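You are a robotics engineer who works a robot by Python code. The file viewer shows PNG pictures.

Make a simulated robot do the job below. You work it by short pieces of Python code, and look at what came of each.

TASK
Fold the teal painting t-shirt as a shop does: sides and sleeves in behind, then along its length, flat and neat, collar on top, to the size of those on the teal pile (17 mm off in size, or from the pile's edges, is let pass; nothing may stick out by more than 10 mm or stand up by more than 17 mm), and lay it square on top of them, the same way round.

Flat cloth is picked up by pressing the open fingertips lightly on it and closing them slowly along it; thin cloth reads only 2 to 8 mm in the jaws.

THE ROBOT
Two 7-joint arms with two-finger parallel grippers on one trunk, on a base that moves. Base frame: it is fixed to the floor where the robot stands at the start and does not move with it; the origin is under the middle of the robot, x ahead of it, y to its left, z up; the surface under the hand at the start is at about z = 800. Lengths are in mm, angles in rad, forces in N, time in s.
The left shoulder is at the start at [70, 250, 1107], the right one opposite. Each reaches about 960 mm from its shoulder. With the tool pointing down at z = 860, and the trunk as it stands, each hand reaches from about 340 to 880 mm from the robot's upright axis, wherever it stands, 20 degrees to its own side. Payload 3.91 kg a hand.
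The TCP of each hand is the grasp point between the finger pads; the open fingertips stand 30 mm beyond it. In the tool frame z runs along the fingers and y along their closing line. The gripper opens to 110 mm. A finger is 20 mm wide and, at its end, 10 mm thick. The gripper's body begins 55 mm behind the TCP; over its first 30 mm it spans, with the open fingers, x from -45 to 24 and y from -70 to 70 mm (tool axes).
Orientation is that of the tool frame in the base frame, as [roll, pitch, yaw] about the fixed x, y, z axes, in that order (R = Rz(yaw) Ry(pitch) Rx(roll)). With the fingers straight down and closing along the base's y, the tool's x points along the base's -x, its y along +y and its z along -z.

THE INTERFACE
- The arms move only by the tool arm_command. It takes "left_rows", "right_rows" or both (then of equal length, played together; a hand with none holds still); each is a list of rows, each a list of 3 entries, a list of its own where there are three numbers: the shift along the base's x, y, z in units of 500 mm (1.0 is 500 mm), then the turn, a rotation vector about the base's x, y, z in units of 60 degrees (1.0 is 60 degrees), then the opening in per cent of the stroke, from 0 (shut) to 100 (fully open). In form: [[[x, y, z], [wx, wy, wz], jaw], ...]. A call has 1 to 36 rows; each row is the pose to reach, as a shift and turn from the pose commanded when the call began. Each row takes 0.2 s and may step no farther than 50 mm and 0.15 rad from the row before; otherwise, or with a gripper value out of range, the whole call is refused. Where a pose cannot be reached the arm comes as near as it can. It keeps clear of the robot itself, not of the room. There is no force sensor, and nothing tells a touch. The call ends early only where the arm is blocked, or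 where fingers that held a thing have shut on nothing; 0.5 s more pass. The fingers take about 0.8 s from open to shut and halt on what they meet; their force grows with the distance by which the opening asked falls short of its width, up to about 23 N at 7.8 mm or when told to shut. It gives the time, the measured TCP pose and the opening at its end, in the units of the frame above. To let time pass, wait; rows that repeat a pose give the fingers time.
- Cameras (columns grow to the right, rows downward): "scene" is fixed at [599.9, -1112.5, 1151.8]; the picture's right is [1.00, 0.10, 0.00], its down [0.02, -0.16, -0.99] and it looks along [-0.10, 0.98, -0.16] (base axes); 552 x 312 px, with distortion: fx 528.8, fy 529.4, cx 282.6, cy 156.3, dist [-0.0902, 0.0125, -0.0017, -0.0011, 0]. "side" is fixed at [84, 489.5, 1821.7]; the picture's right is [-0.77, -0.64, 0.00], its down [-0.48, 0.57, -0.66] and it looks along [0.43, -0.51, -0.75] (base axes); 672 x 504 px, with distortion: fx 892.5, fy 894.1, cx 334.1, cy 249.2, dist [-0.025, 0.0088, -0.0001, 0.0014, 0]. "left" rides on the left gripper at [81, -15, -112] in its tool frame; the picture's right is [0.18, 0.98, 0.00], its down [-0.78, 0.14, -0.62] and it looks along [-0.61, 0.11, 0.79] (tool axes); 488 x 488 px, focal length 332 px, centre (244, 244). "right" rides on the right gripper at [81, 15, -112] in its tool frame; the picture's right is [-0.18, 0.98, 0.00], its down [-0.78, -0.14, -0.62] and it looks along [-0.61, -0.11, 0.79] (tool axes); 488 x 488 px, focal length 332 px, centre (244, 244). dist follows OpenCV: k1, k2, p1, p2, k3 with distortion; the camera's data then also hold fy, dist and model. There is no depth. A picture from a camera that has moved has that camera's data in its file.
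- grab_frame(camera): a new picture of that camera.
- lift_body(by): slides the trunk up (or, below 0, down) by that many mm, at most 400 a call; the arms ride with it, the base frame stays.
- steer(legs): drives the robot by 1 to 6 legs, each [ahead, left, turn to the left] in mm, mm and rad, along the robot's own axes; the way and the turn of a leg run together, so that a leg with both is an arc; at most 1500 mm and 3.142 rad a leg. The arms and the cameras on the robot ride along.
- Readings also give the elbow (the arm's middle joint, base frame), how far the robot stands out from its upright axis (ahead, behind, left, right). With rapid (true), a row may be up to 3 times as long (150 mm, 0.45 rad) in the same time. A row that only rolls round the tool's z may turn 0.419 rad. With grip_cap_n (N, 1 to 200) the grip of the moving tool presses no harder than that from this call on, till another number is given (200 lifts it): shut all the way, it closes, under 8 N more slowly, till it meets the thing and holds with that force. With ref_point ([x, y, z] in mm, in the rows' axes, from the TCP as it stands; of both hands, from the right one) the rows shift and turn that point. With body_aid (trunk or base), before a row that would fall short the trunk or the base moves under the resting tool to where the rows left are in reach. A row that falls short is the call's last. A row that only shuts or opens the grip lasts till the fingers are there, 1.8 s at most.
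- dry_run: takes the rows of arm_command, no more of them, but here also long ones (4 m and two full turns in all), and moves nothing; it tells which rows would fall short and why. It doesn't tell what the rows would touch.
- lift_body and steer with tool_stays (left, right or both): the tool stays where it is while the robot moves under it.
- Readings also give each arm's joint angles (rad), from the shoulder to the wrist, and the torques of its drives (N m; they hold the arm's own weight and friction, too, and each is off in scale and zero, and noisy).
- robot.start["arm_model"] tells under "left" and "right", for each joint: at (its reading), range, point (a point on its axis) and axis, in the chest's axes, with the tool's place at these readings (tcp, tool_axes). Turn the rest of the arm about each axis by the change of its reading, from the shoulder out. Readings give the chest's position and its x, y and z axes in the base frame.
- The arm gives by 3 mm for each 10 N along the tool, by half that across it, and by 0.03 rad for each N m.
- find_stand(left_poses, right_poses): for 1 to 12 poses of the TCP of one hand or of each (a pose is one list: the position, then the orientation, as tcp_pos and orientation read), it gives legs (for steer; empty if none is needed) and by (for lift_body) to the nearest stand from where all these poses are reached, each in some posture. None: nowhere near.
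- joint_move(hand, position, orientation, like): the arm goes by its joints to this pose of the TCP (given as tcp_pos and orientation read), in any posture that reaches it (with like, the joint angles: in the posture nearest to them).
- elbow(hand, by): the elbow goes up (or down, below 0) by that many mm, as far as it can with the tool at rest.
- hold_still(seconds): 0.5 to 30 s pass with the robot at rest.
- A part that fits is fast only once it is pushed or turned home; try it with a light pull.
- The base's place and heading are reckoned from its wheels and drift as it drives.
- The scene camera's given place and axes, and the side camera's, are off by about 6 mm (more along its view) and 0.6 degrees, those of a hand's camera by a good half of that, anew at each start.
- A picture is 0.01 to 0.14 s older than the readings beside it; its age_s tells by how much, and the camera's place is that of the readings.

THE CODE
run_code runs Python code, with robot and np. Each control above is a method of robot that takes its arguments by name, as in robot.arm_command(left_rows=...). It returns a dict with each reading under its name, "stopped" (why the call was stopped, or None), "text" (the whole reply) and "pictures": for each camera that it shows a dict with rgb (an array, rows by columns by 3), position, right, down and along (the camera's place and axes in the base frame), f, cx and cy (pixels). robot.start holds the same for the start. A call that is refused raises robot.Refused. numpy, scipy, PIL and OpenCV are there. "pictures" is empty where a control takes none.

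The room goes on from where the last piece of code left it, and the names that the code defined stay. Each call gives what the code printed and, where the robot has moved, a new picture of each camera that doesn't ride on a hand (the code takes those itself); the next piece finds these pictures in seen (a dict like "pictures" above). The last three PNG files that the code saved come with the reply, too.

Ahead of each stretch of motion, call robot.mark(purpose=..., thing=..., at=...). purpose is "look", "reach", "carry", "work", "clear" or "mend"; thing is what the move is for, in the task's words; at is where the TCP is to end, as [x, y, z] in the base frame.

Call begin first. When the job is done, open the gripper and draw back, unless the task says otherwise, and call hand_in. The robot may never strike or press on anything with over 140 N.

Request:
begin()

```text
The code runs in /workdir/runs/start0.
t: 0.0
left_tcp_pos: [609.2, 160.0, 1118.4]
left_orientation: [3.138, -0.007, -3.137]
left_grip_width: 109.9
left_joint angles: [2.005, 0.578, -1.674, 1.543, 1.932, -1.719, 0.977]
left_joint torques: [23.38, -1.29, 10.2, -2.91, -0.13, 0.0, -0.23]
left_elbow: [385.1, 450.8, 1251.0]
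right_tcp_pos: [418.8, -269.4, 1064.1]
right_orientation: [3.14, -0.009, 3.14]
right_grip_width: 109.9
right_joint angles: [2.053, 1.091, -1.658, 2.227, -1.18, 1.705, -1.988]
right_joint torques: [15.94, -3.88, 8.25, -4.83, -0.3, -0.22, 0.17]
right_elbow: [250.0, -595.9, 1198.8]
trunk travel left (down, up): [-542.0, 398.0]
robot x, y, heading: [0.1, 0.7, 0.003]
stands out: [660.0, 290.0, 530.0, 660.0]
chest position: [4.1, -0.6, 1106.7]
chest axes: [[1.0, 0.0, -0.0037], [0.0, 1.0, 0.0006], [0.0037, -0.0006, 1.0]]
at 0 s; pictures: scene, side
```

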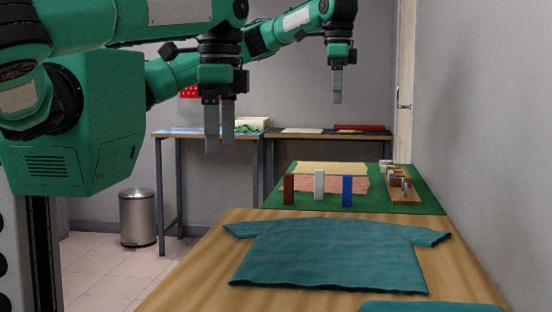

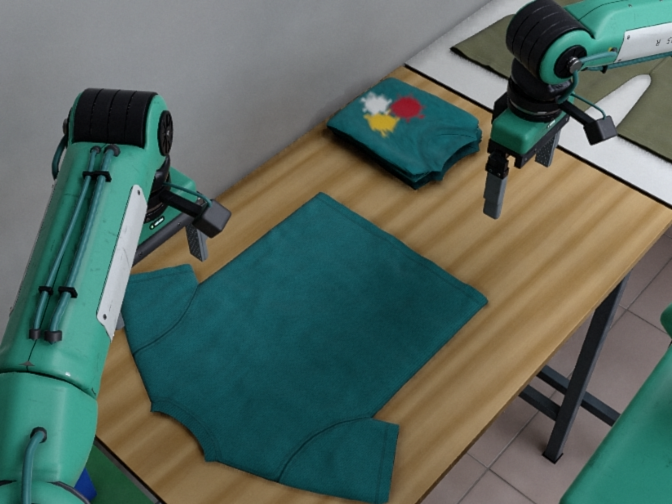

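```python
from PIL import Image
import cv2, json
print(robot.start.keys())
print(robot.start['arm_model'])
P={}
for c in ['scene','side','left','right']:
    r=robot.grab_frame(camera=c)
    P[c]=r['pictures'][c]
    print(c,{k:v for k,v in P[c].items() if k!='rgb'})
def save(p,name,s=2):
    im=Image.fromarray(p['rgb'] if isinstance(p,dict) else p); im=im.resize((int(im.width*s),int(im.height*s)),Image.BICUBIC); im.save(name)
save(P['side'],'side.png');save(P['left'],'left.png');save(P['right'],'right.png')
```

```text
dict_keys(['stopped', 'text', 't', 'left_tcp_pos', 'left_orientation', 'left_grip_width', 'left_joint angles', 'left_joint torques', 'left_elbow', 'right_tcp_pos', 'right_orientation', 'right_grip_width', 'right_joint angles', 'right_joint torques', 'right_elbow', 'trunk travel left (down, up)', 'robot x, y, heading', 'stands out', 'chest position', 'chest axes', 'pictures', 'arm_model'])
{'left': {'at': [2.00469, 0.57683, -1.67464, 1.54287, 1.93243, -1.7188, 0.97826], 'range': [[-1.15192, 2.96706], [-0.40143, 2.56563], [-2.56563, 2.56563], [0.03491, 2.51327], [-2.86234, 2.86234], [-2.00713, 2.00713], [-3.00197, 3.00197]], 'point': [[65.9, 175.0, 0.5], [65.9, 250.6, 0.4], [157.1, 316.1, 43.0], [380.3, 452.2, 145.1], [461.1, 366.7, 169.4], [601.1, 160.9, 206.2], [601.1, 161.0, 151.2]], 'axis': [[0.0, -1.0, 0.0006], [-0.4237, 0.0005, 0.9058], [-0.7592, -0.5456, -0.3548], [0.3702, 0.0863, -0.9249], [-0.5563, 0.818, -0.1463], [-0.8268, -0.5625, -0.001], [-0.0001, -0.0015, 1.0]], 'slides': [False, False, False, False, False, False, False], 'tcp': [601.1, 161.2, 16.2], 'tool_axes': [[-1.0, -0.0048, -0.0002], [-0.0048, 1.0, 0.0015], [0.0001, 0.0015, -1.0]]}, 'right': {'at': [2.05251, 1.09048, -1.65789, 2.22617, -1.18054, 1.70536, -1.98723], 'range': [[-1.15192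, 2.96706], [-0.40143, 2.56563], [-2.56563, 2.56563], [0.03491, 2.51327], [-2.86234, 2.86234], [-2.00713, 2.00713], [-3.00197, 3.00197]], 'point': [[65.9, -173.8, 0.7], [65.9, -249.4, 0.7], [115.0, -355.8, 26.6], [245.9, -594.8, 93.8], [310.0, -496.1, 117.2], [411.3, -268.3, 150.9], [411.2, -268.2, 95.9]], 'axis': [[0.0, -1.0, 0.0006], [0.4666, -0.0005, -0.8845], [0.4087, -0.8867, 0.2161], [-0.3965, 0.0407, 0.9171], [0.4026, 0.9055, 0.1339], [-0.9138, 0.4061, 0.0017], [-0.0017, 0.0004, -1.0]], 'slides': [False, False, False, False, False, False, False], 'tcp': [411.0, -268.2, -39.1], 'tool_axes': [[-1.0, 0.0017, 0.0017], [0.0017, 1.0, 0.0004], [-0.0017, 0.0004, -1.0]]}}
scene {'position': array([  599.9, -1112.5,  1151.8]), 'right': array([0.9951, 0.0986, 0.    ]), 'down': array([ 0.0156, -0.1577, -0.9874]), 'along': array([-0.0974,  0.9825, -0.1585]), 'f': 528.8, 'cx': 282.6, 'cy': 156.3, 'fy': 529.4, 'dist': array([-0.0902,  0.0125, -0.0017, -0.0011,  0.    ]), 'model': 'radial', 'age_s': 0.099}
side {'position': array([  84. ,  489.5, 1821.7]), 'right': array([-0.7658, -0.6431,  0.    ]), 'down': array([-0.4815,  0.5734, -0.6628]), 'along': array([ 0.4262, -0.5076, -0.7488]), 'f': 892.5, 'cx': 334.1, 'cy': 249.2, 'fy': 894.1, 'dist': array([-0.025 ,  0.0088, -0.0001,  0.0014,  0.    ]), 'model': 'radial', 'age_s': 0.081}
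left {'position': array([ 529.2,  144.3, 1230.8]), 'right': array([-0.1835,  0.983 ,  0.0047]), 'down': array([0.7784, 0.1424, 0.6114]), 'along': array([ 0.6003,  0.1159, -0.7913]), 'f': 331.6, 'cx': 244.0, 'cy': 244.0, 'age_s': 0.032}
right {'position': array([ 338.8, -254.4, 1176.8]), 'right': array([0.1792, 0.9838, 0.0012]), 'down': array([ 0.7801, -0.1428,  0.6092]), 'along': array([ 0.5994, -0.1082, -0.7931]), 'f': 331.6, 'cx': 244.0, 'cy': 244.0, 'age_s': 0.028}
at 0 s; pictures: side.png, left.png, right.png
```

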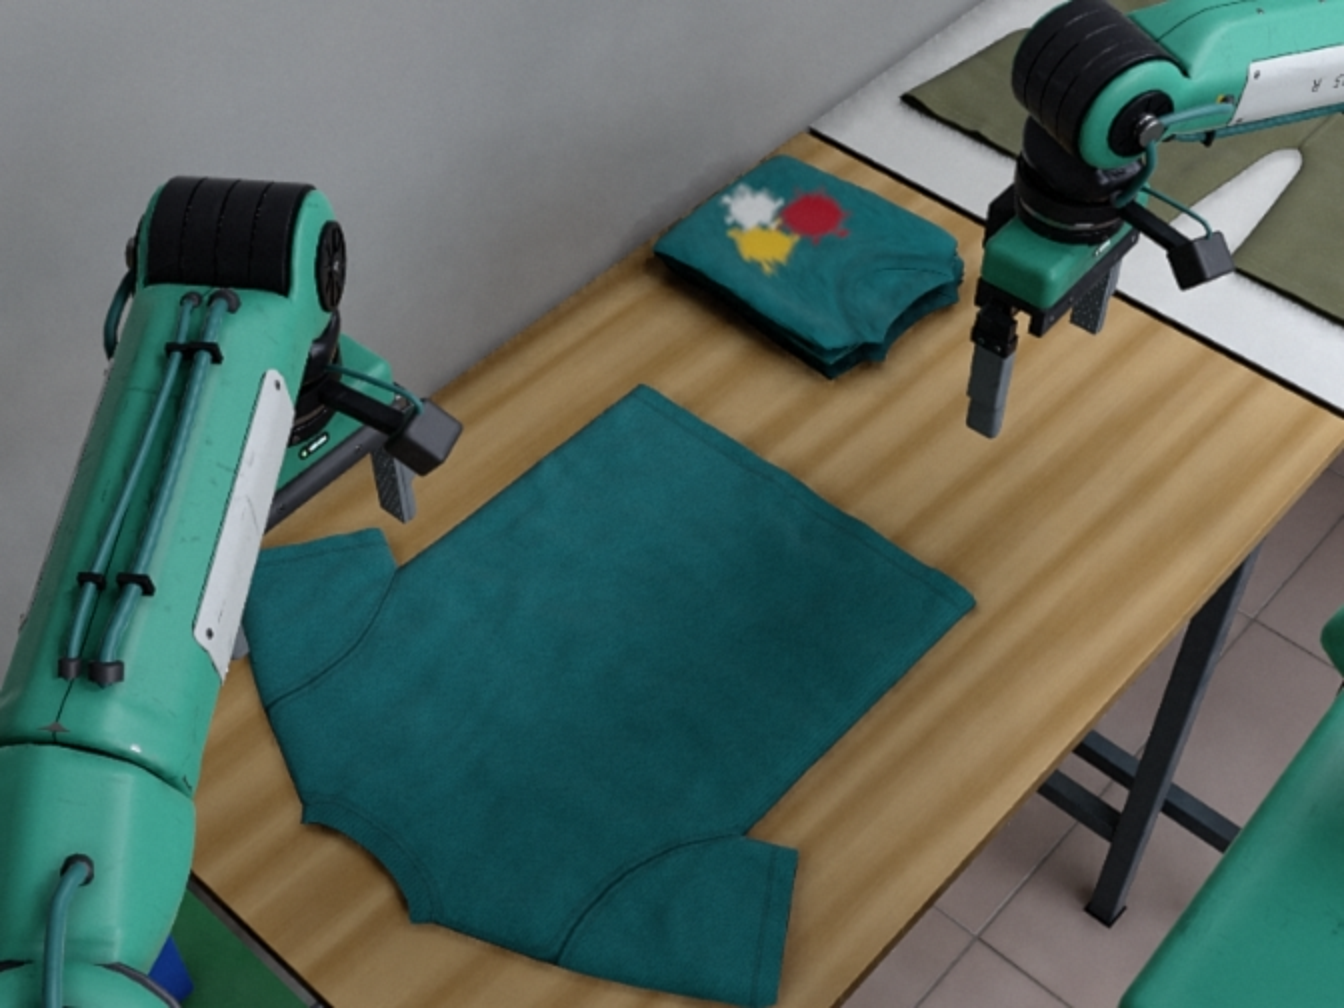

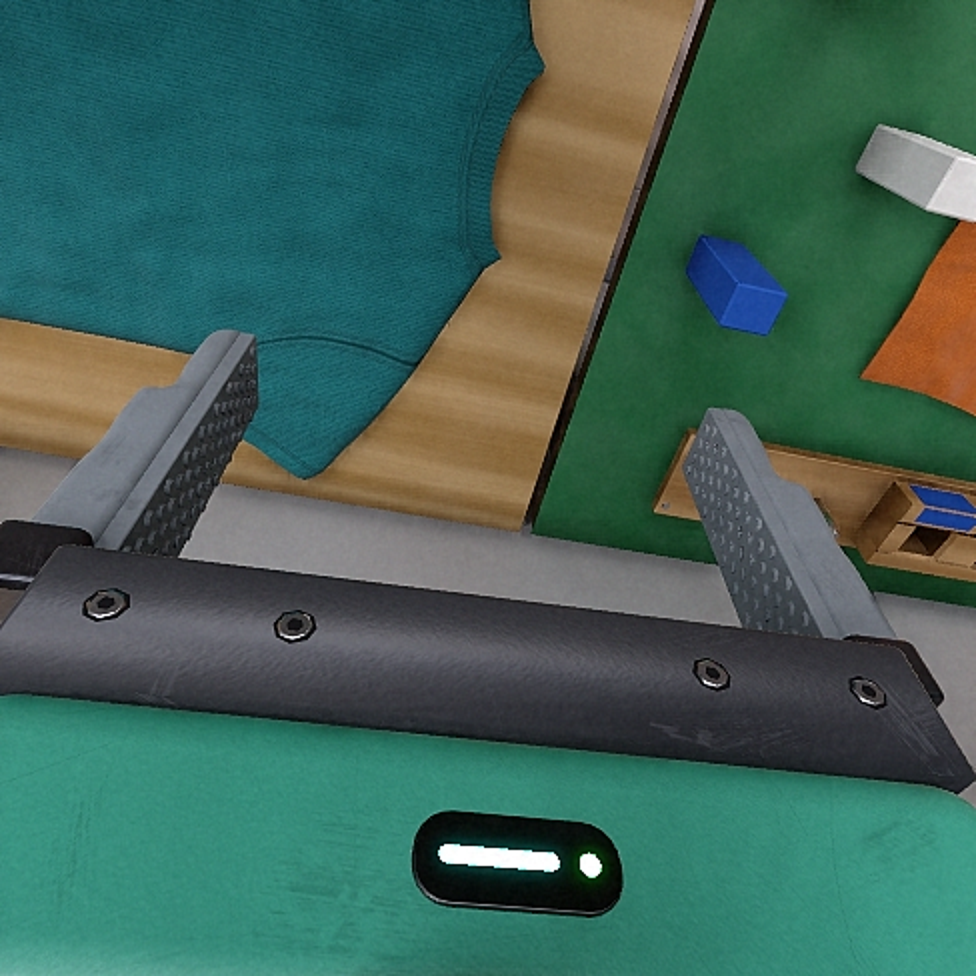

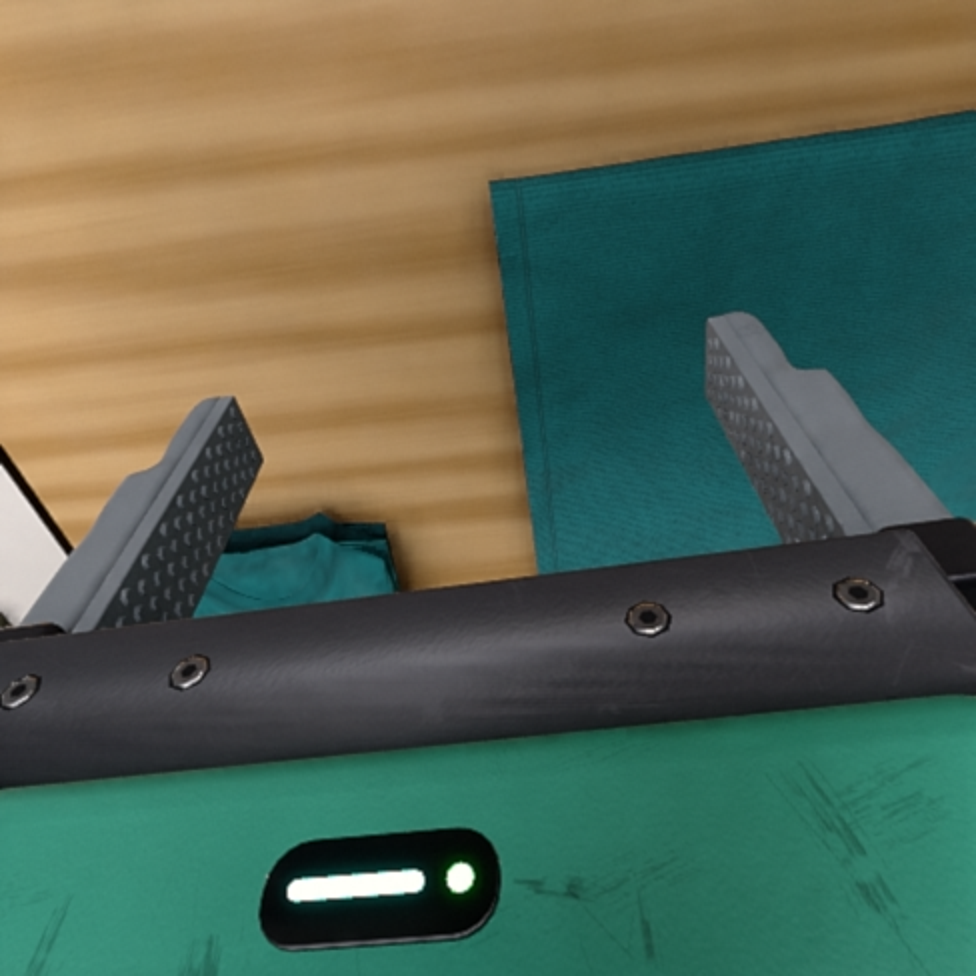

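```python
from PIL import ImageDraw
def camR(p): return np.array([p['right'],p['down'],p['along']],float)
def camK(p): return np.array([[p['f'],0,p['cx']],[0,p.get('fy',p['f']),p['cy']],[0,0,1.]])
def proj(p,X):
    X=np.asarray(X,float); sh=X.shape[:-1]
    c=(X.reshape(-1,3)-p['position'])@camR(p).T
    x=c[:,0]/c[:,2];y=c[:,1]/c[:,2]
    if 'dist' in p:
        k1,k2,p1,p2,k3=p['dist'];r2=x*x+y*y
        f=1+k1*r2+k2*r2*r2+k3*r2**3
        x,y=x*f+2*p1*x*y+p2*(r2+2*x*x),y*f+p1*(r2+2*y*y)+2*p2*x*y
    u=np.stack([x*p['f']+p['cx'],y*p.get('fy',p['f'])+p['cy']],-1)
    u[c[:,2]<=0]=-1e4
    return u.reshape(sh+(2,))
def ray(p,uv):
    uv=np.array(uv,float).reshape(1,1,2)
    n=cv2.undistortPoints(uv,camK(p),np.array(p.get('dist',np.zeros(5)),float)).ravel()
    d=camR(p).T@np.array([n[0],n[1],1]);return d/np.linalg.norm(d)
def back(p,uv,z=800):
    d=ray(p,uv);o=np.array(p['position'],float);return o+d*(z-o[2])/d[2]
def tri(obs):
    A=np.zeros((3,3));b=np.zeros(3)
    for p,uv in obs:
        d=ray(p,uv);M=np.eye(3)-np.outer(d,d);A+=M;b+=M@p['position']
    X=np.linalg.solve(A,b)
    return X,[np.round(proj(p,X)-uv,1) for p,uv in obs]
def rect(p,name=None,z=800,xr=(250,950),yr=(-700,400),s=1.2,grid=50,gain=1.0,pts=None):
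    # up = +x, left = +y
    W=int((yr[1]-yr[0])*s);H=int((xr[1]-xr[0])*s)
    cc,rr=np.meshgrid(np.arange(W),np.arange(H))
    X=np.stack([xr[1]-rr/s,yr[1]-cc/s,np.full(cc.shape,z,float)],-1)
    u=proj(p,X).astype(np.float32)
    im=cv2.remap(p['rgb'],u[...,0],u[...,1],cv2.INTER_CUBIC)
    im=np.clip(im.astype(float)*gain,0,255).astype(np.uint8)
    if name:
        I=Image.fromarray(im).convert('RGB');d=ImageDraw.Draw(I,'RGBA')
        if grid:
            for x in range(int(np.ceil(xr[0]/grid)*grid),int(xr[1])+1,grid):
                d.line([(0,(xr[1]-x)*s),(W,(xr[1]-x)*s)],fill=(255,255,255,60));d.text((2,(xr[1]-x)*s),str(x),fill=(255,255,0,255))
            for y in range(int(np.ceil(yr[0]/grid)*grid),int(yr[1])+1,grid):
                d.line([((yr[1]-y)*s,0),((yr[1]-y)*s,H)],fill=(255,255,255,60));d.text(((yr[1]-y)*s+2,2),str(y),fill=(255,255,0,255))
        if pts is not None:
            for q in pts:
                a,b=(yr[1]-q[1])*s,(xr[1]-q[0])*s;d.ellipse([a-3,b-3,a+3,b+3],outline=(255,0,0,255))
        I.save(name)
    return im
P0=dict(P)
rect(P['side'],'a.png',gain=1.3);rect(P['left'],'b.png');save(P['scene'],'c.png',2.5)
```

```text
at 0 s; pictures: a.png, b.png, c.png
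```

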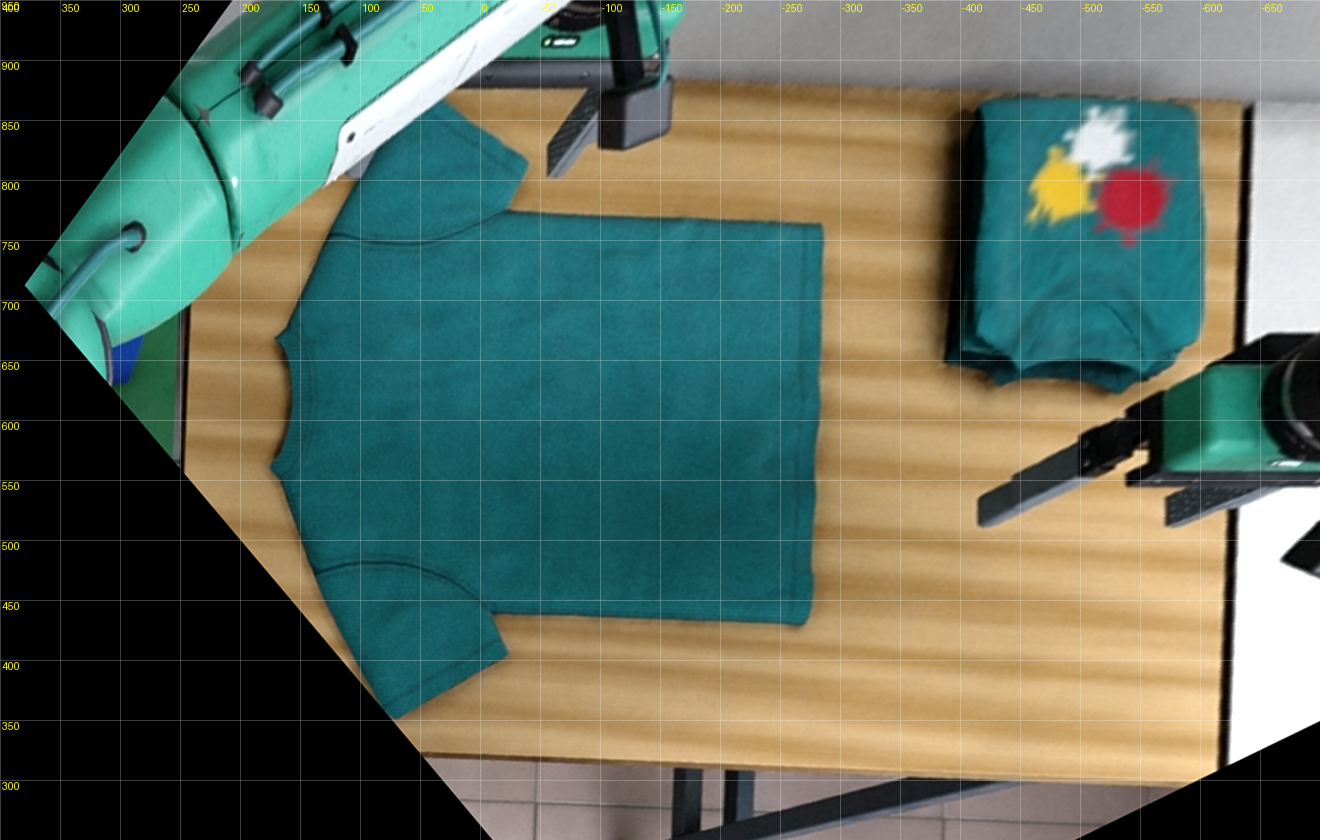

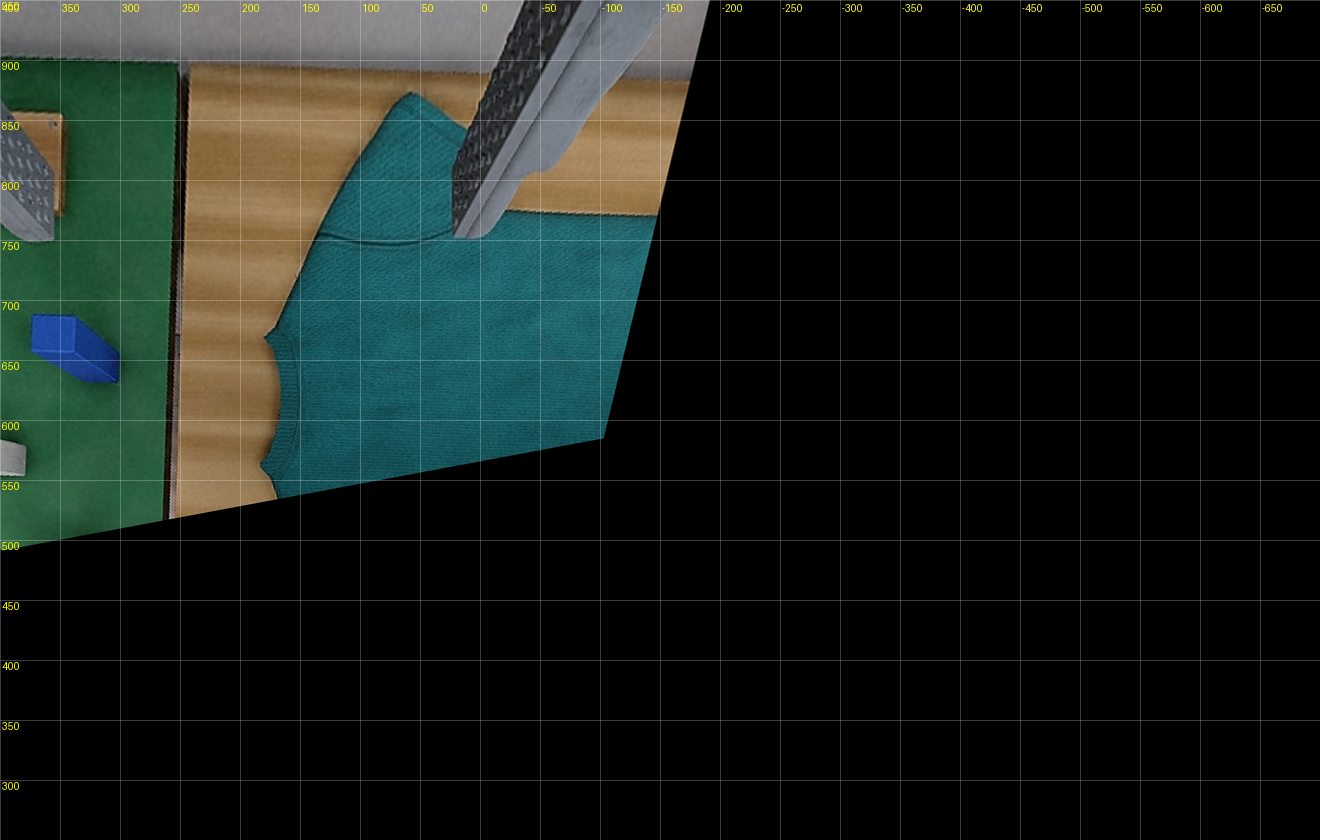

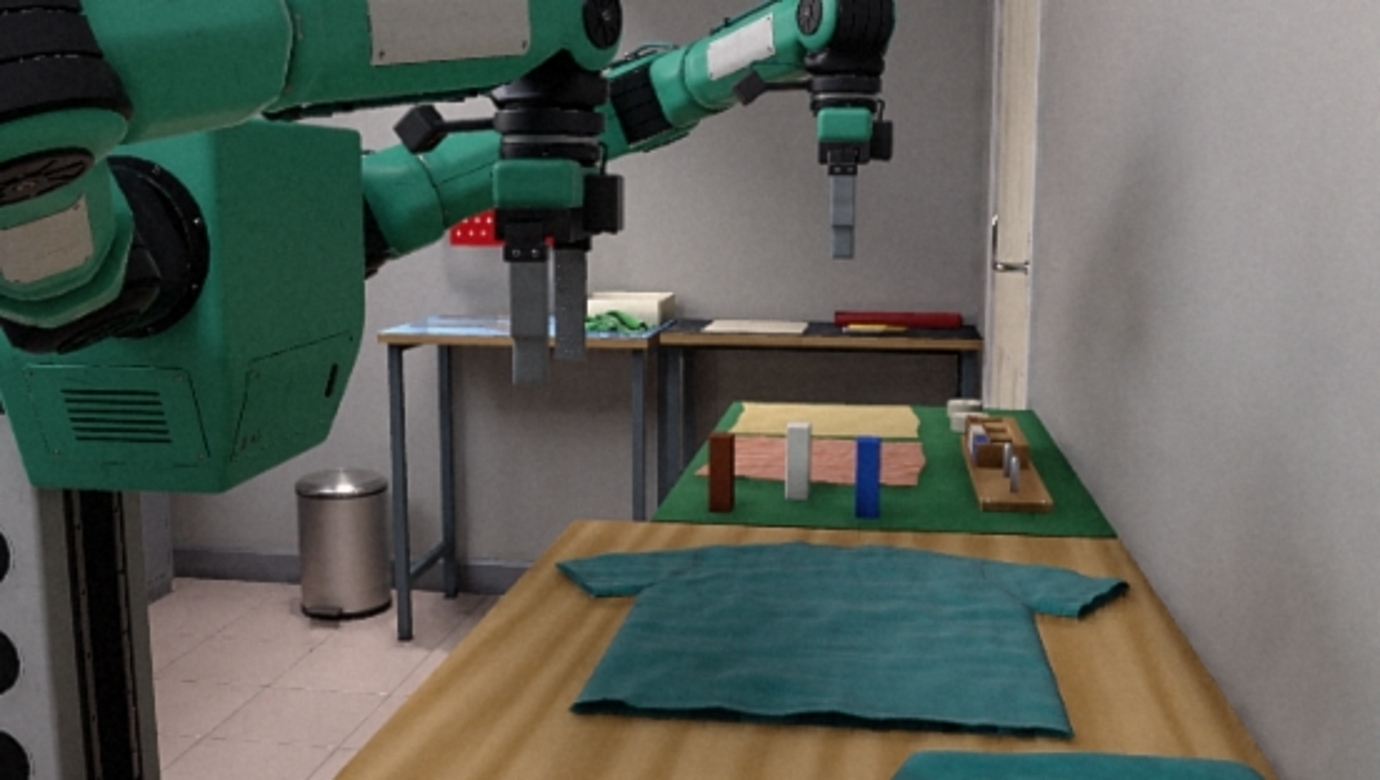

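```python
def crop(p,box,name,s=6,gain=1.0,gamma=1.0,step=10):
    x0,y0,x1,y1=box
    a=(p['rgb'] if isinstance(p,dict) else p)[y0:y1,x0:x1].astype(float)
    a=np.clip(255*(a*gain/255)**gamma,0,255).astype(np.uint8)
    I=Image.fromarray(a).resize(((x1-x0)*s,(y1-y0)*s),Image.BICUBIC);d=ImageDraw.Draw(I,'RGBA')
    for x in range((x0//step+1)*step,x1,step):
        d.line([((x-x0+.5)*s,0),((x-x0+.5)*s,8)],fill=(255,255,0,255));d.text(((x-x0+.5)*s-8,9),str(x),fill=(255,255,0,255))
    for y in range((y0//step+1)*step,y1,step):
        d.line([(0,(y-y0+.5)*s),(8,(y-y0+.5)*s)],fill=(255,255,0,255));d.text((10,(y-y0+.5)*s-5),str(y),fill=(255,255,0,255))
    I.save(name)
def avg(cam,n=6):
    ps=[robot.grab_frame(camera=cam)['pictures'][cam] for i in range(n)]
    p=dict(ps[-1]);p['rgb']=np.mean([q['rgb'].astype(float) for q in ps],0).round().astype(np.uint8);return p
for c in P0: P0[c]=avg(c,4)
crop(P0['side'],(315,65,495,205),'a.png',7,1.2,0.65)
crop(P0['scene'],(210,200,520,312),'b.png',4,1.1,0.8,20)
rect(P0['right'],'c.png',xr=(300,750),yr=(-650,-100),s=2,gain=1.3)
```

```text
at 0 s; pictures: a.png, b.png, c.png
```

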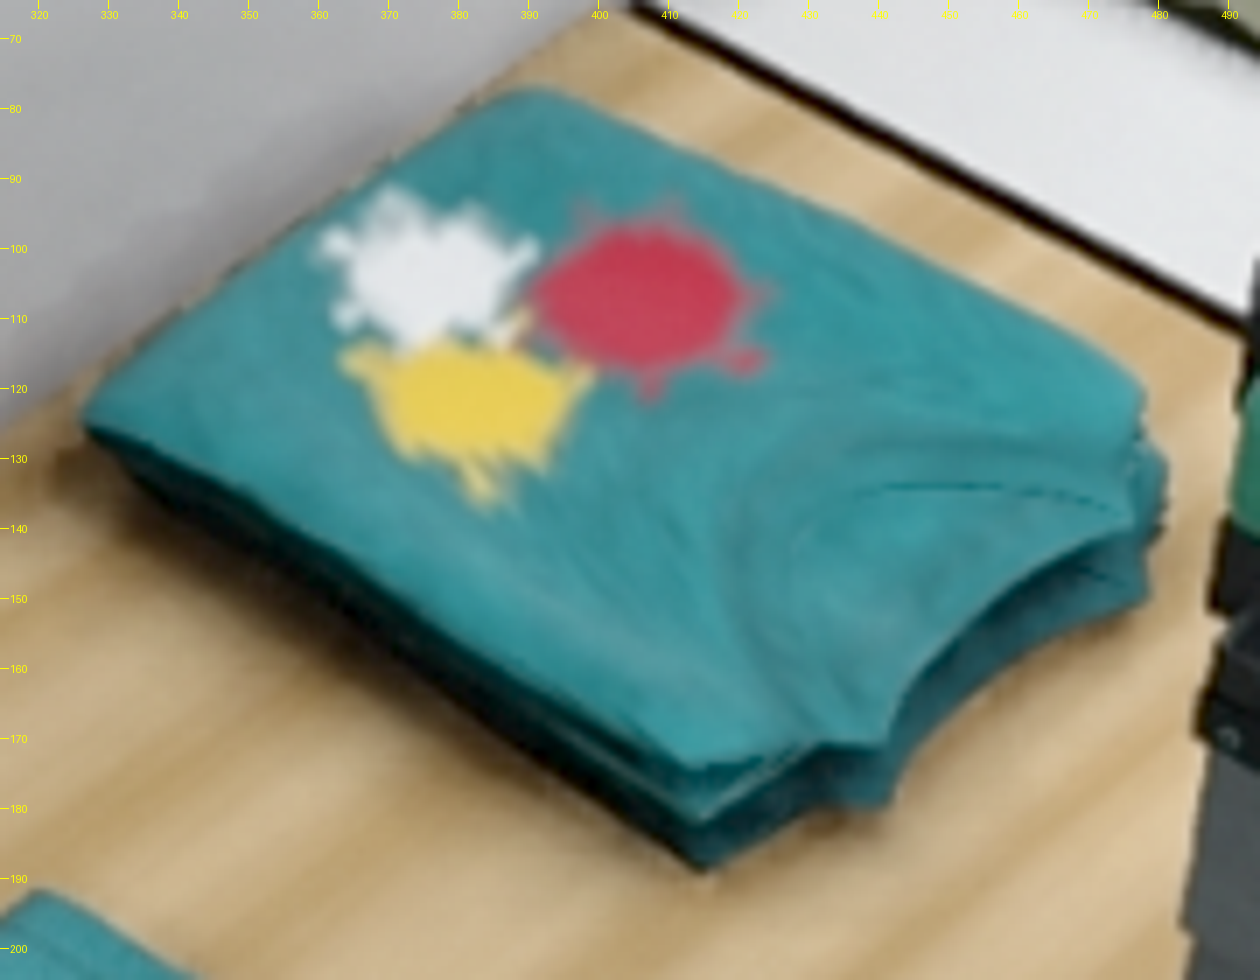

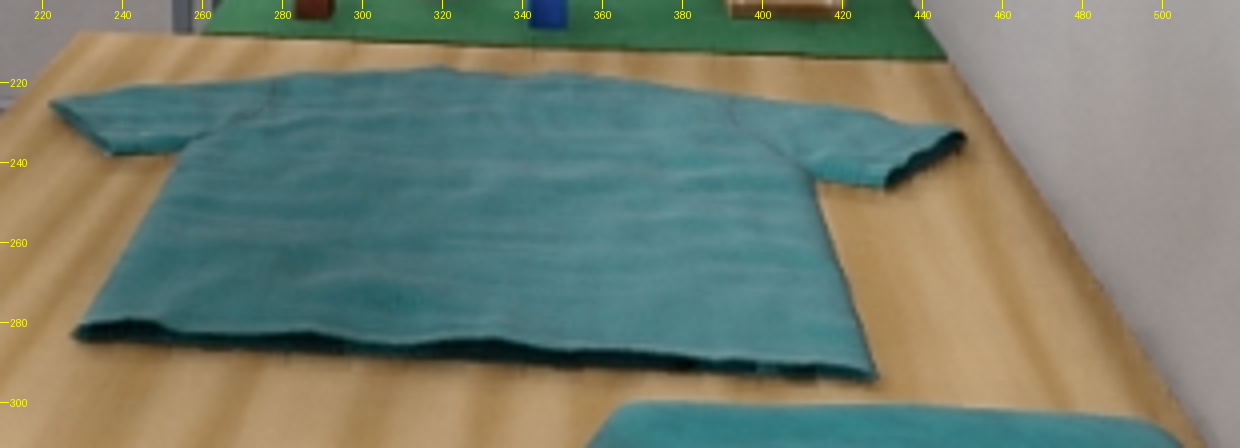

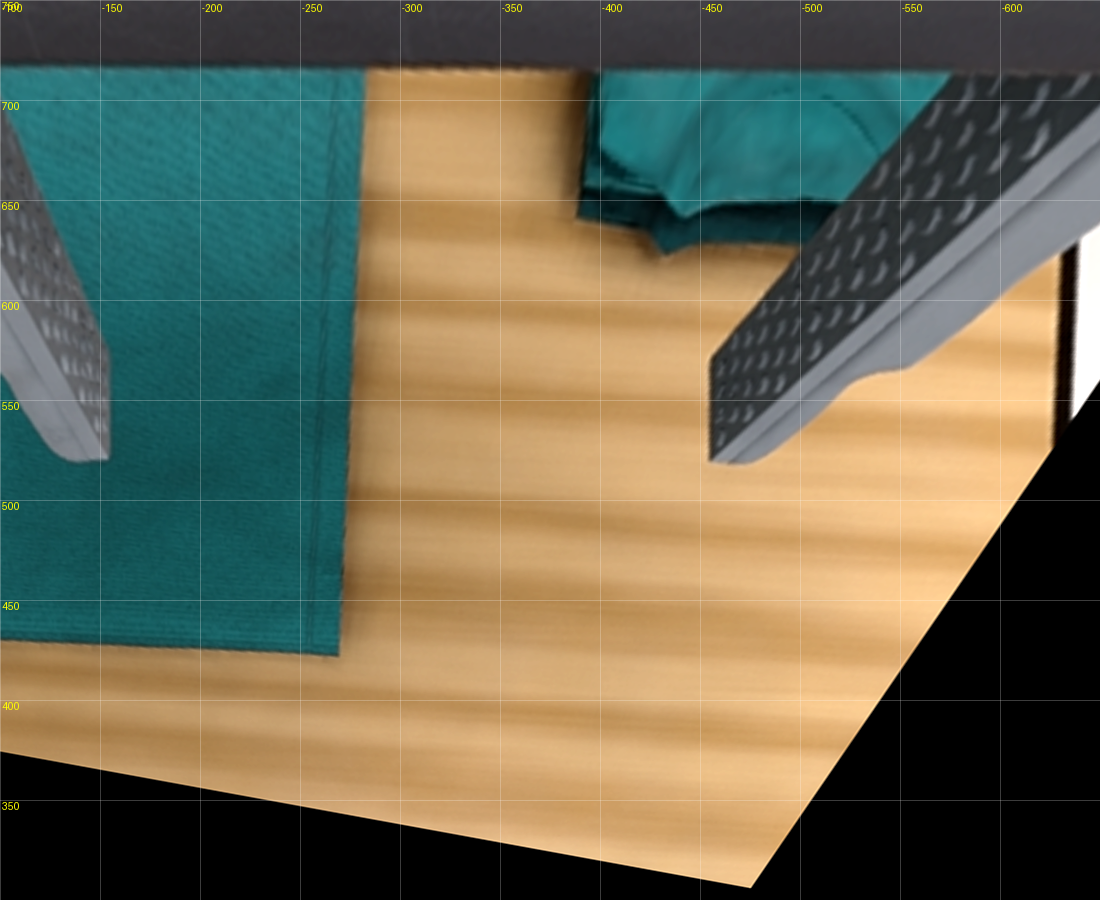

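```python
from scipy.optimize import least_squares
from scipy.spatial.transform import Rotation as Rot
obs={
'hemN':{'side':(487.2,301.2),'scene':(227.5,283.3),'right':(244.6,90.3)},
'hemF':{'side':(320.2,191.6),'scene':(428,293.5)},
'slNlo':{'side':(398.3,425),'scene':(236.5,237.5)},
'slNtip':{'side':(388,502),'scene':(222,225.5)},
'slFlo':{'side':(190,264),'scene':(431,244.5)},
'slFtip':{'left':(151.8,239.2),'scene':(450,233)},
'colN':{'side':(205.8,460.7),'left':(272.3,34.3)},
'colF':{'side':(151.2,411),'left':(250,129.3)},
'pileB':{'side':(415,189),'right':(192.3,261.2)},
'pileBc':{'side':(441.5,179.7),'right':(160,256.2)},
'pileTc':{'side':(441,170.5),'right':(157,266.2)},
'tabFL':{'left':(261,264.7),'scene':(446,214.5)},
'apF':{'side':(198.3,284.3),'scene':(412.5,244)},
'apN':{'side':(373.3,416.3),'scene':(254,237.5)},
'shN':{'side':(278,481),'scene':(279,218.5)},
'shF':{'side':(133,354.5),'left':(210,181)},
}
zrel={'hemN':2,'hemF':2,'slNlo':3,'slNtip':3,'slFlo':4,'slFtip':4,'colN':4,'colF':4,'tabFL':0,'apF':3,'apN':3,'shF':3,'shN':3,'pileB':3}
cams=['side','scene','left','right']
def adj(p,d):
    q=dict(p);R=Rot.from_rotvec(d[3:]).as_matrix()
    q['position']=p['position']+d[:3]
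    for k in ['right','down','along']: q[k]=R@p[k]
    return q
names=list(obs)
X0=np.array([tri([(P0[c],np.array(uv)) for c,uv in obs[n].items()])[0] for n in names])
print(dict(zip(names,X0.round(1).tolist())))
def res(v):
    D=v[:24].reshape(4,6);zt=v[24];X=v[25:].reshape(-1,3);r=[]
    Q={c:adj(P0[c],D[i]) for i,c in enumerate(cams)}
    for n,x in zip(names,X):
        for c,uv in obs[n].items(): r+=list((proj(Q[c],x)-uv)/0.7)
        if n in zrel: r.append((x[2]-zt-zrel[n])/1.5)
    for i,c in enumerate(cams):
        s=(5,0.007) if i<2 else (3,0.005)
        r+=list(D[i,:3]/s[0])+list(D[i,3:]/s[1])
    r.append((zt-800)/10)
    return np.array(r)
sol=least_squares(res,np.r_[np.zeros(24),800,X0.ravel()],x_scale='jac')
D=sol.x[:24].reshape(4,6);print(D.round(4),sol.x[24],sol.cost)
XS=dict(zip(names,sol.x[25:].reshape(-1,3)))
for n in names: print(n,XS[n].round(1))
cov=np.linalg.inv(sol.jac.T@sol.jac);print('sz',cov[24,24]**.5)
DC=dict(zip(cams,D))
```

```text
{'hemN': [425.3, -270.3, 795.9], 'hemF': [760.7, -285.3, 796.5], 'slNlo': [398.6, -25.0, 798.1], 'slNtip': [345.3, 67.6, 795.5], 'slFlo': [808.0, -39.5, 799.8], 'slFtip': [868.9, 58.5, 796.6], 'colN': [559.2, 180.6, 809.5], 'colF': [661.1, 177.2, 817.2], 'pileB': [650.0, -391.3, 793.1], 'pileBc': [628.4, -434.5, 796.4], 'pileTc': [633.6, -437.6, 812.1], 'tabFL': [897.7, 246.3, 788.9], 'apF': [772.8, -22.5, 794.6], 'apN': [433.8, -14.9, 795.9], 'shN': [470.0, 135.3, 796.9], 'shF': [732.5, 138.6, 835.7]}
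[[-3.1697e+00  4.9429e+00  4.6866e+00  1.5000e-03  1.6000e-03 -3.0000e-04]
 [ 2.2528e+00  3.8101e+00 -9.8930e-01  3.1000e-03 -1.2000e-03 -3.2000e-03]
 [-3.1360e+00 -3.8588e+00  1.4301e+00 -3.9000e-03  2.7000e-03 -4.2000e-03]
 [ 3.4661e+00  7.0780e-01 -2.2438e+00  2.6000e-03 -1.2000e-03  5.0000e-04]] 794.2513798296461 18.203552755163614
hemN [ 426.9 -267.   796.4]
hemF [ 762.3 -282.2  796.5]
slNlo [400.7 -19.2 798.2]
slNtip [346.4  74.2 796.9]
slFlo [810.5 -35.9 799.3]
slFtip [869.2  51.4 799.2]
colN [558.9 179.2 797.5]
colF [666.4 174.8 797.8]
pileB [ 646.5 -385.9  797.1]
pileBc [ 624.2 -427.7  801.7]
pileTc [ 629.  -430.5  817.7]
tabFL [897.5 238.8 793.3]
apF [774.8 -18.3 795.9]
apN [435.2  -9.  796.9]
shN [470.2 141.  797.3]
shF [751.  131.2 798.2]
sz 3.283661825120915
at 0 s; pictures: none, as the robot has not moved
```

```python
S0=adj(P0['side'],DC['side']);C0=adj(P0['scene'],DC['scene'])
for n,uv,z in [('FL',(326.3,124.5),818),('FR',(389,76.5),822),('NLsh',(414,173.5),820),('NRsh',(478,121.5),822),('colL',(441,170.5),818),('colR',(477,139),818),('hemNL top shirt',(414.5,181),810),('botNL',(415,189),796),('botFL',(331,132),799),('botcolL',(441.5,179.7),801),('botcolR',(478.3,150),801),('botNR',(481,131),803)]:
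    print(n,back(S0,uv,z).round(1))
for z in [815,820,825,830,835]:
    print(z,back(C0,(366,299.5),z).round(0),back(C0,(435,300.5),z).round(0),back(C0,(495,303.5),z).round(0))
rect(S0,'a.png',z=820,xr=(590,900),yr=(-640,-340),s=3,gain=1.5,grid=20)
rect(S0,'b.png',z=797,xr=(300,920),yr=(-340,260),s=1.7,gain=1.4,grid=50)
```

```text
FL [ 845.4 -396.2  818. ]
FR [ 840.8 -566.1  822. ]
NLsh [ 656.5 -393.9  820. ]
NRsh [ 647.9 -566.1  822. ]
colL [ 628.1 -429.7  818. ]
colR [ 626.2 -531.6  818. ]
hemNL top shirt [ 651.1 -389.1  810. ]
botNL [ 647.2 -386.8  796. ]
botFL [ 840.7 -403.1  799. ]
botcolL [ 624.  -427.9  801. ]
botcolR [ 618.1 -527.   801. ]
botNR [ 640.7 -568.6  803. ]
815 [ 657. -354.  815.] [ 760. -350.  815.] [ 848. -356.  815.]
820 [ 656. -365.  820.] [ 758. -362.  820.] [ 845. -368.  820.]
825 [ 655. -376.  825.] [ 756. -373.  825.] [ 841. -379.  825.]
830 [ 654. -388.  830.] [ 753. -384.  830.] [ 837. -390.  830.]
835 [ 653. -399.  835.] [ 751. -396.  835.] [ 834. -401.  835.]
at 0 s; pictures: a.png, b.png
```

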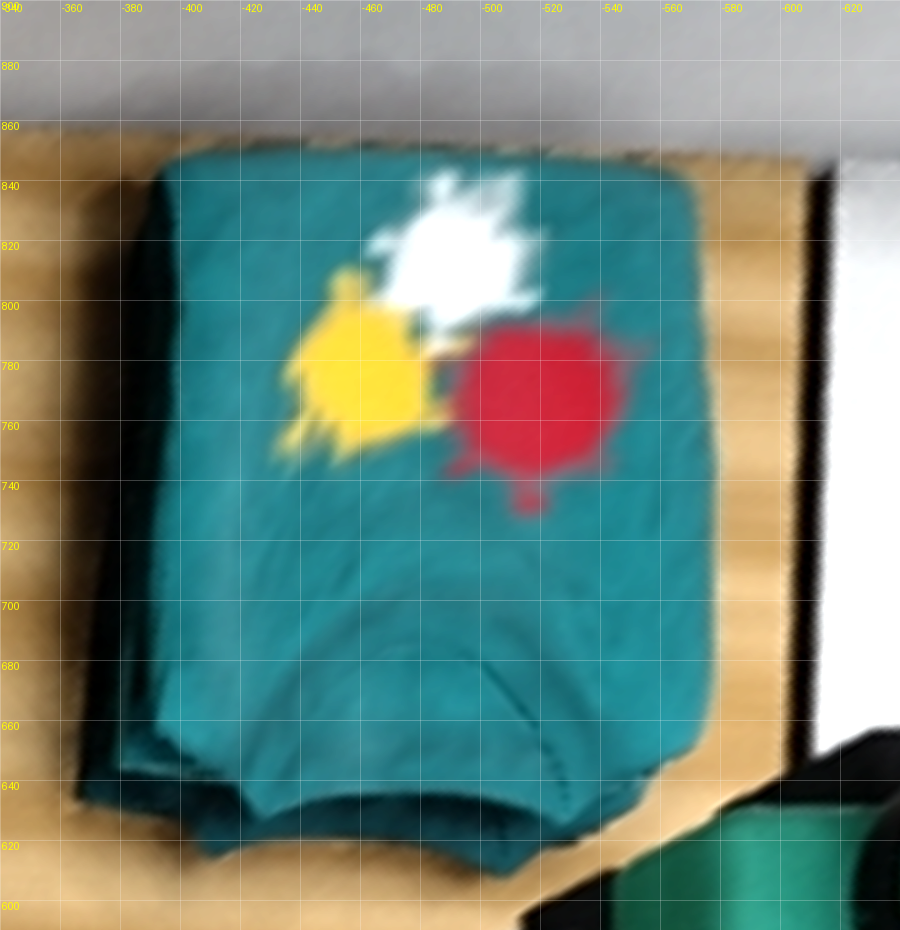

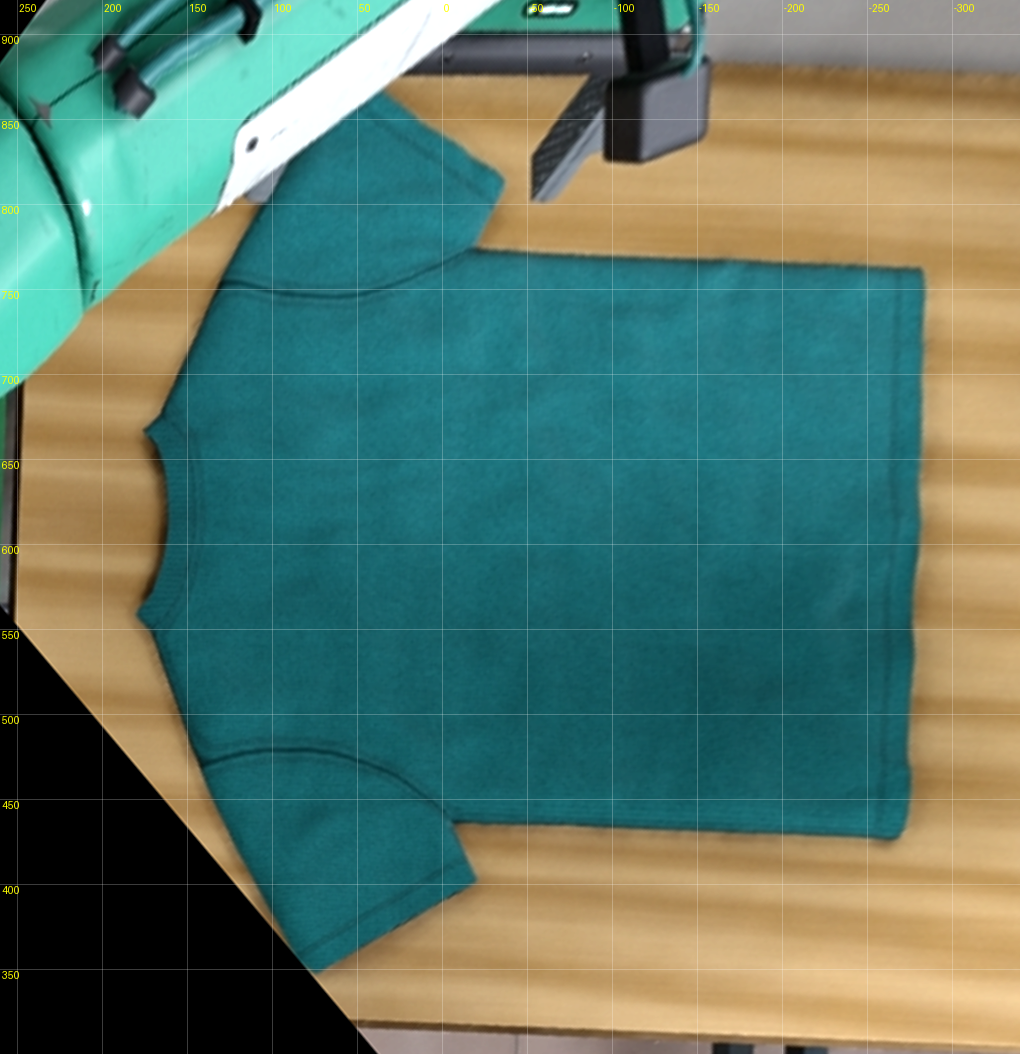

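```python
from scipy.spatial.transform import Slerp
Rdown=Rot.from_euler('xyz',[np.pi,0,np.pi])
def ori(yaw=0,tilt=0,roll=0):
    # tilt>0: wrist leans to +x (before yaw); roll>0: wrist leans to -y ; degrees
    return Rot.from_euler('z',yaw,degrees=True)*Rot.from_euler('y',tilt,degrees=True)*Rot.from_euler('x',roll,degrees=True)*Rdown
st=robot.start
CMD={h:[np.array(st[h+'_tcp_pos'],float),Rot.from_euler('xyz',st[h+'_orientation']),110.] for h in ['left','right']}
LAST=st
def tip2tcp(tip,R): return np.array(tip,float)-30*R.apply([0,0,1])
def tipof(h,r=None):
    r=r or LAST; R=Rot.from_euler('xyz',r[h+'_orientation']); return np.array(r[h+'_tcp_pos'])+30*R.apply([0,0,1])
def ctip(h): return CMD[h][0]+30*CMD[h][1].apply([0,0,1])
def rows_of(h,seq):
    p0,R0,_=CMD[h]
    return [[list(map(float,(tip2tcp(t,R)-p0)/500)),list(map(float,(R*R0.inv()).as_rotvec()/(np.pi/3))),float(np.clip(o/1.1,0,100))] for t,R,o in seq]
def show(r):
    print('t',r['t'],'stopped',r['stopped'])
    for h in ['left','right']:
        R=Rot.from_euler('xyz',r[h+'_orientation'])
        print(h,'tip',tipof(h,r).round(1),'err',(tipof(h,r)-ctip(h)).round(1),'rerr',(R*CMD[h][1].inv()).as_rotvec().round(3),'w',r[h+'_grip_width'],'tq',r[h+'_joint torques'])
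def play(L=None,R=None,dry=False,quiet=False,**kw):
    global LAST
    a={}
    if L is not None:a['left_rows']=rows_of('left',L)
    if R is not None:a['right_rows']=rows_of('right',R)
    if dry:
        r=robot.dry_run(**a);print(r['text']);return r
    r=robot.arm_command(**a,**kw);LAST=r
    for h,s in [('left',L),('right',R)]:
        if s is not None: CMD[h]=[tip2tcp(s[-1][0],s[-1][1]),s[-1][1],s[-1][2]]
    if r['stopped']: print(r['text'])
    if not quiet: show(r)
    return r
def ease(n): 
    t=np.arange(1,n+1)/n;return 0.5*t+0.5*(3*t*t-2*t**3)
def line(h,tip,R=None,o=None,n=10,via=None,start=None):
    t0,R0,o0=start or (ctip(h),CMD[h][1],CMD[h][2])
    R=R0 if R is None else R;o=o0 if o is None else o;tip=np.array(tip,float)
    sl=Slerp([0,1],Rot.concatenate([R0,R]));out=[]
    for s in ease(n):
        s=min(s,1.)
        p=t0+(tip-t0)*s if via is None else (1-s)**2*t0+2*s*(1-s)*np.array(via)+s*s*tip
        out.append((p,sl(s),o0+(o-o0)*s))
    return out
O=np.array([594.6,-274.6]);ang=0.040
U=np.array([np.sin(ang),np.cos(ang)]);V=np.array([np.cos(ang),-np.sin(ang)])
YAW=-np.degrees(ang)
def sh(a,b,z): return np.r_[O+a*V+b*U,z]
def ab(p): d=np.array(p[:2])-O;return np.array([d@V,d@U])
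for n in XS: print(n,ab(XS[n]).round(1))
gL=np.array([375,59,860.]);gR=sh(-160,31,860)
print(ab(gL),gR)
L=line('left',gL,ori(YAW),36,12);R=line('right',gR,ori(YAW),36,12)
L+=[(np.r_[gL[:2],797],ori(YAW),36),(sh(-150,342,900),ori(YAW,15),0),(sh(30,342,815),ori(YAW,35),0)]
R+=[(np.r_[gR[:2],797],ori(YAW),36),(sh(-120,48,850),ori(YAW,15),0),(sh(-40,48,815),ori(YAW,35),0)]
play(L,R,dry=True);
```

```text
hemN [-167.9    0.9]
hemF [167.8  -0.9]
slNlo [-204.   247.5]
slNtip [-262.   338.6]
slFlo [206.2 247.2]
slFtip [261.3 336.7]
colN [-53.8 452. ]
colF [ 53.8 451.9]
pileB [  56.3 -109.1]
pileBc [  35.7 -151.8]
pileTc [  40.6 -154.4]
tabFL [282.1 525.1]
apF [169.8 263.3]
apN [-169.9  259. ]
shN [-140.9  410.3]
shF [140.1 411.7]
[-232.76478531  324.55149779] [ 435.96765229 -237.22650322  860.        ]
every row is in reach
at 0 s; pictures: scene, side
```

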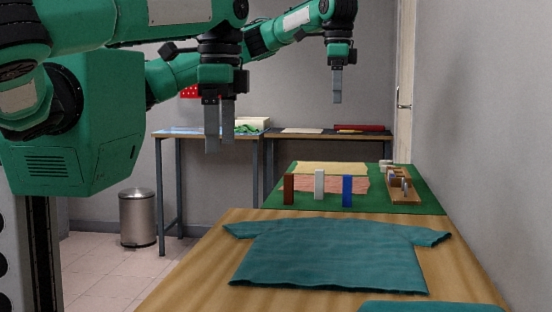

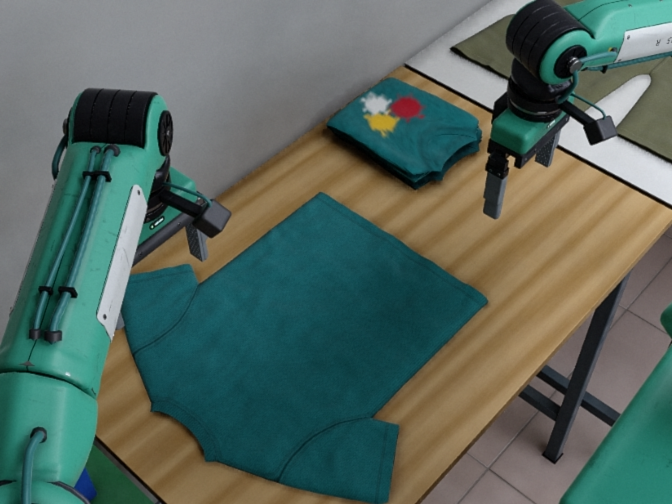

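```python
gL=np.array([375,59,845.]);gR=sh(-160,31,845)
robot.mark(purpose='reach',thing='near sleeve and hem corner of the teal t-shirt',at=[375,59,827])
r=play(line('left',gL,ori(YAW),36,13,via=[400,70,1000]),line('right',gR,ori(YAW),36,13))
P1={c:avg(c,3) for c in ['left','right','side','scene']}
save(P1['left'],'a.png');save(P1['right'],'b.png')
```

```text
t 3.9 stopped None
left tip [374.2  59.7 846.1] err [-0.8  0.7  1.1] rerr [ 0.002 -0.002  0.   ] w 35.5 tq [19.68, 0.57, 8.67, -0.6, 0.06, -0.1, -0.13]
right tip [ 435.3 -237.1  846.3] err [-0.7  0.2  1.3] rerr [ 0.002 -0.002  0.005] w 35.5 tq [18.49, -0.59, 8.7, -0.31, -0.33, -0.22, 0.17]
at 4 s; pictures: scene, side, a.png, b.png
```

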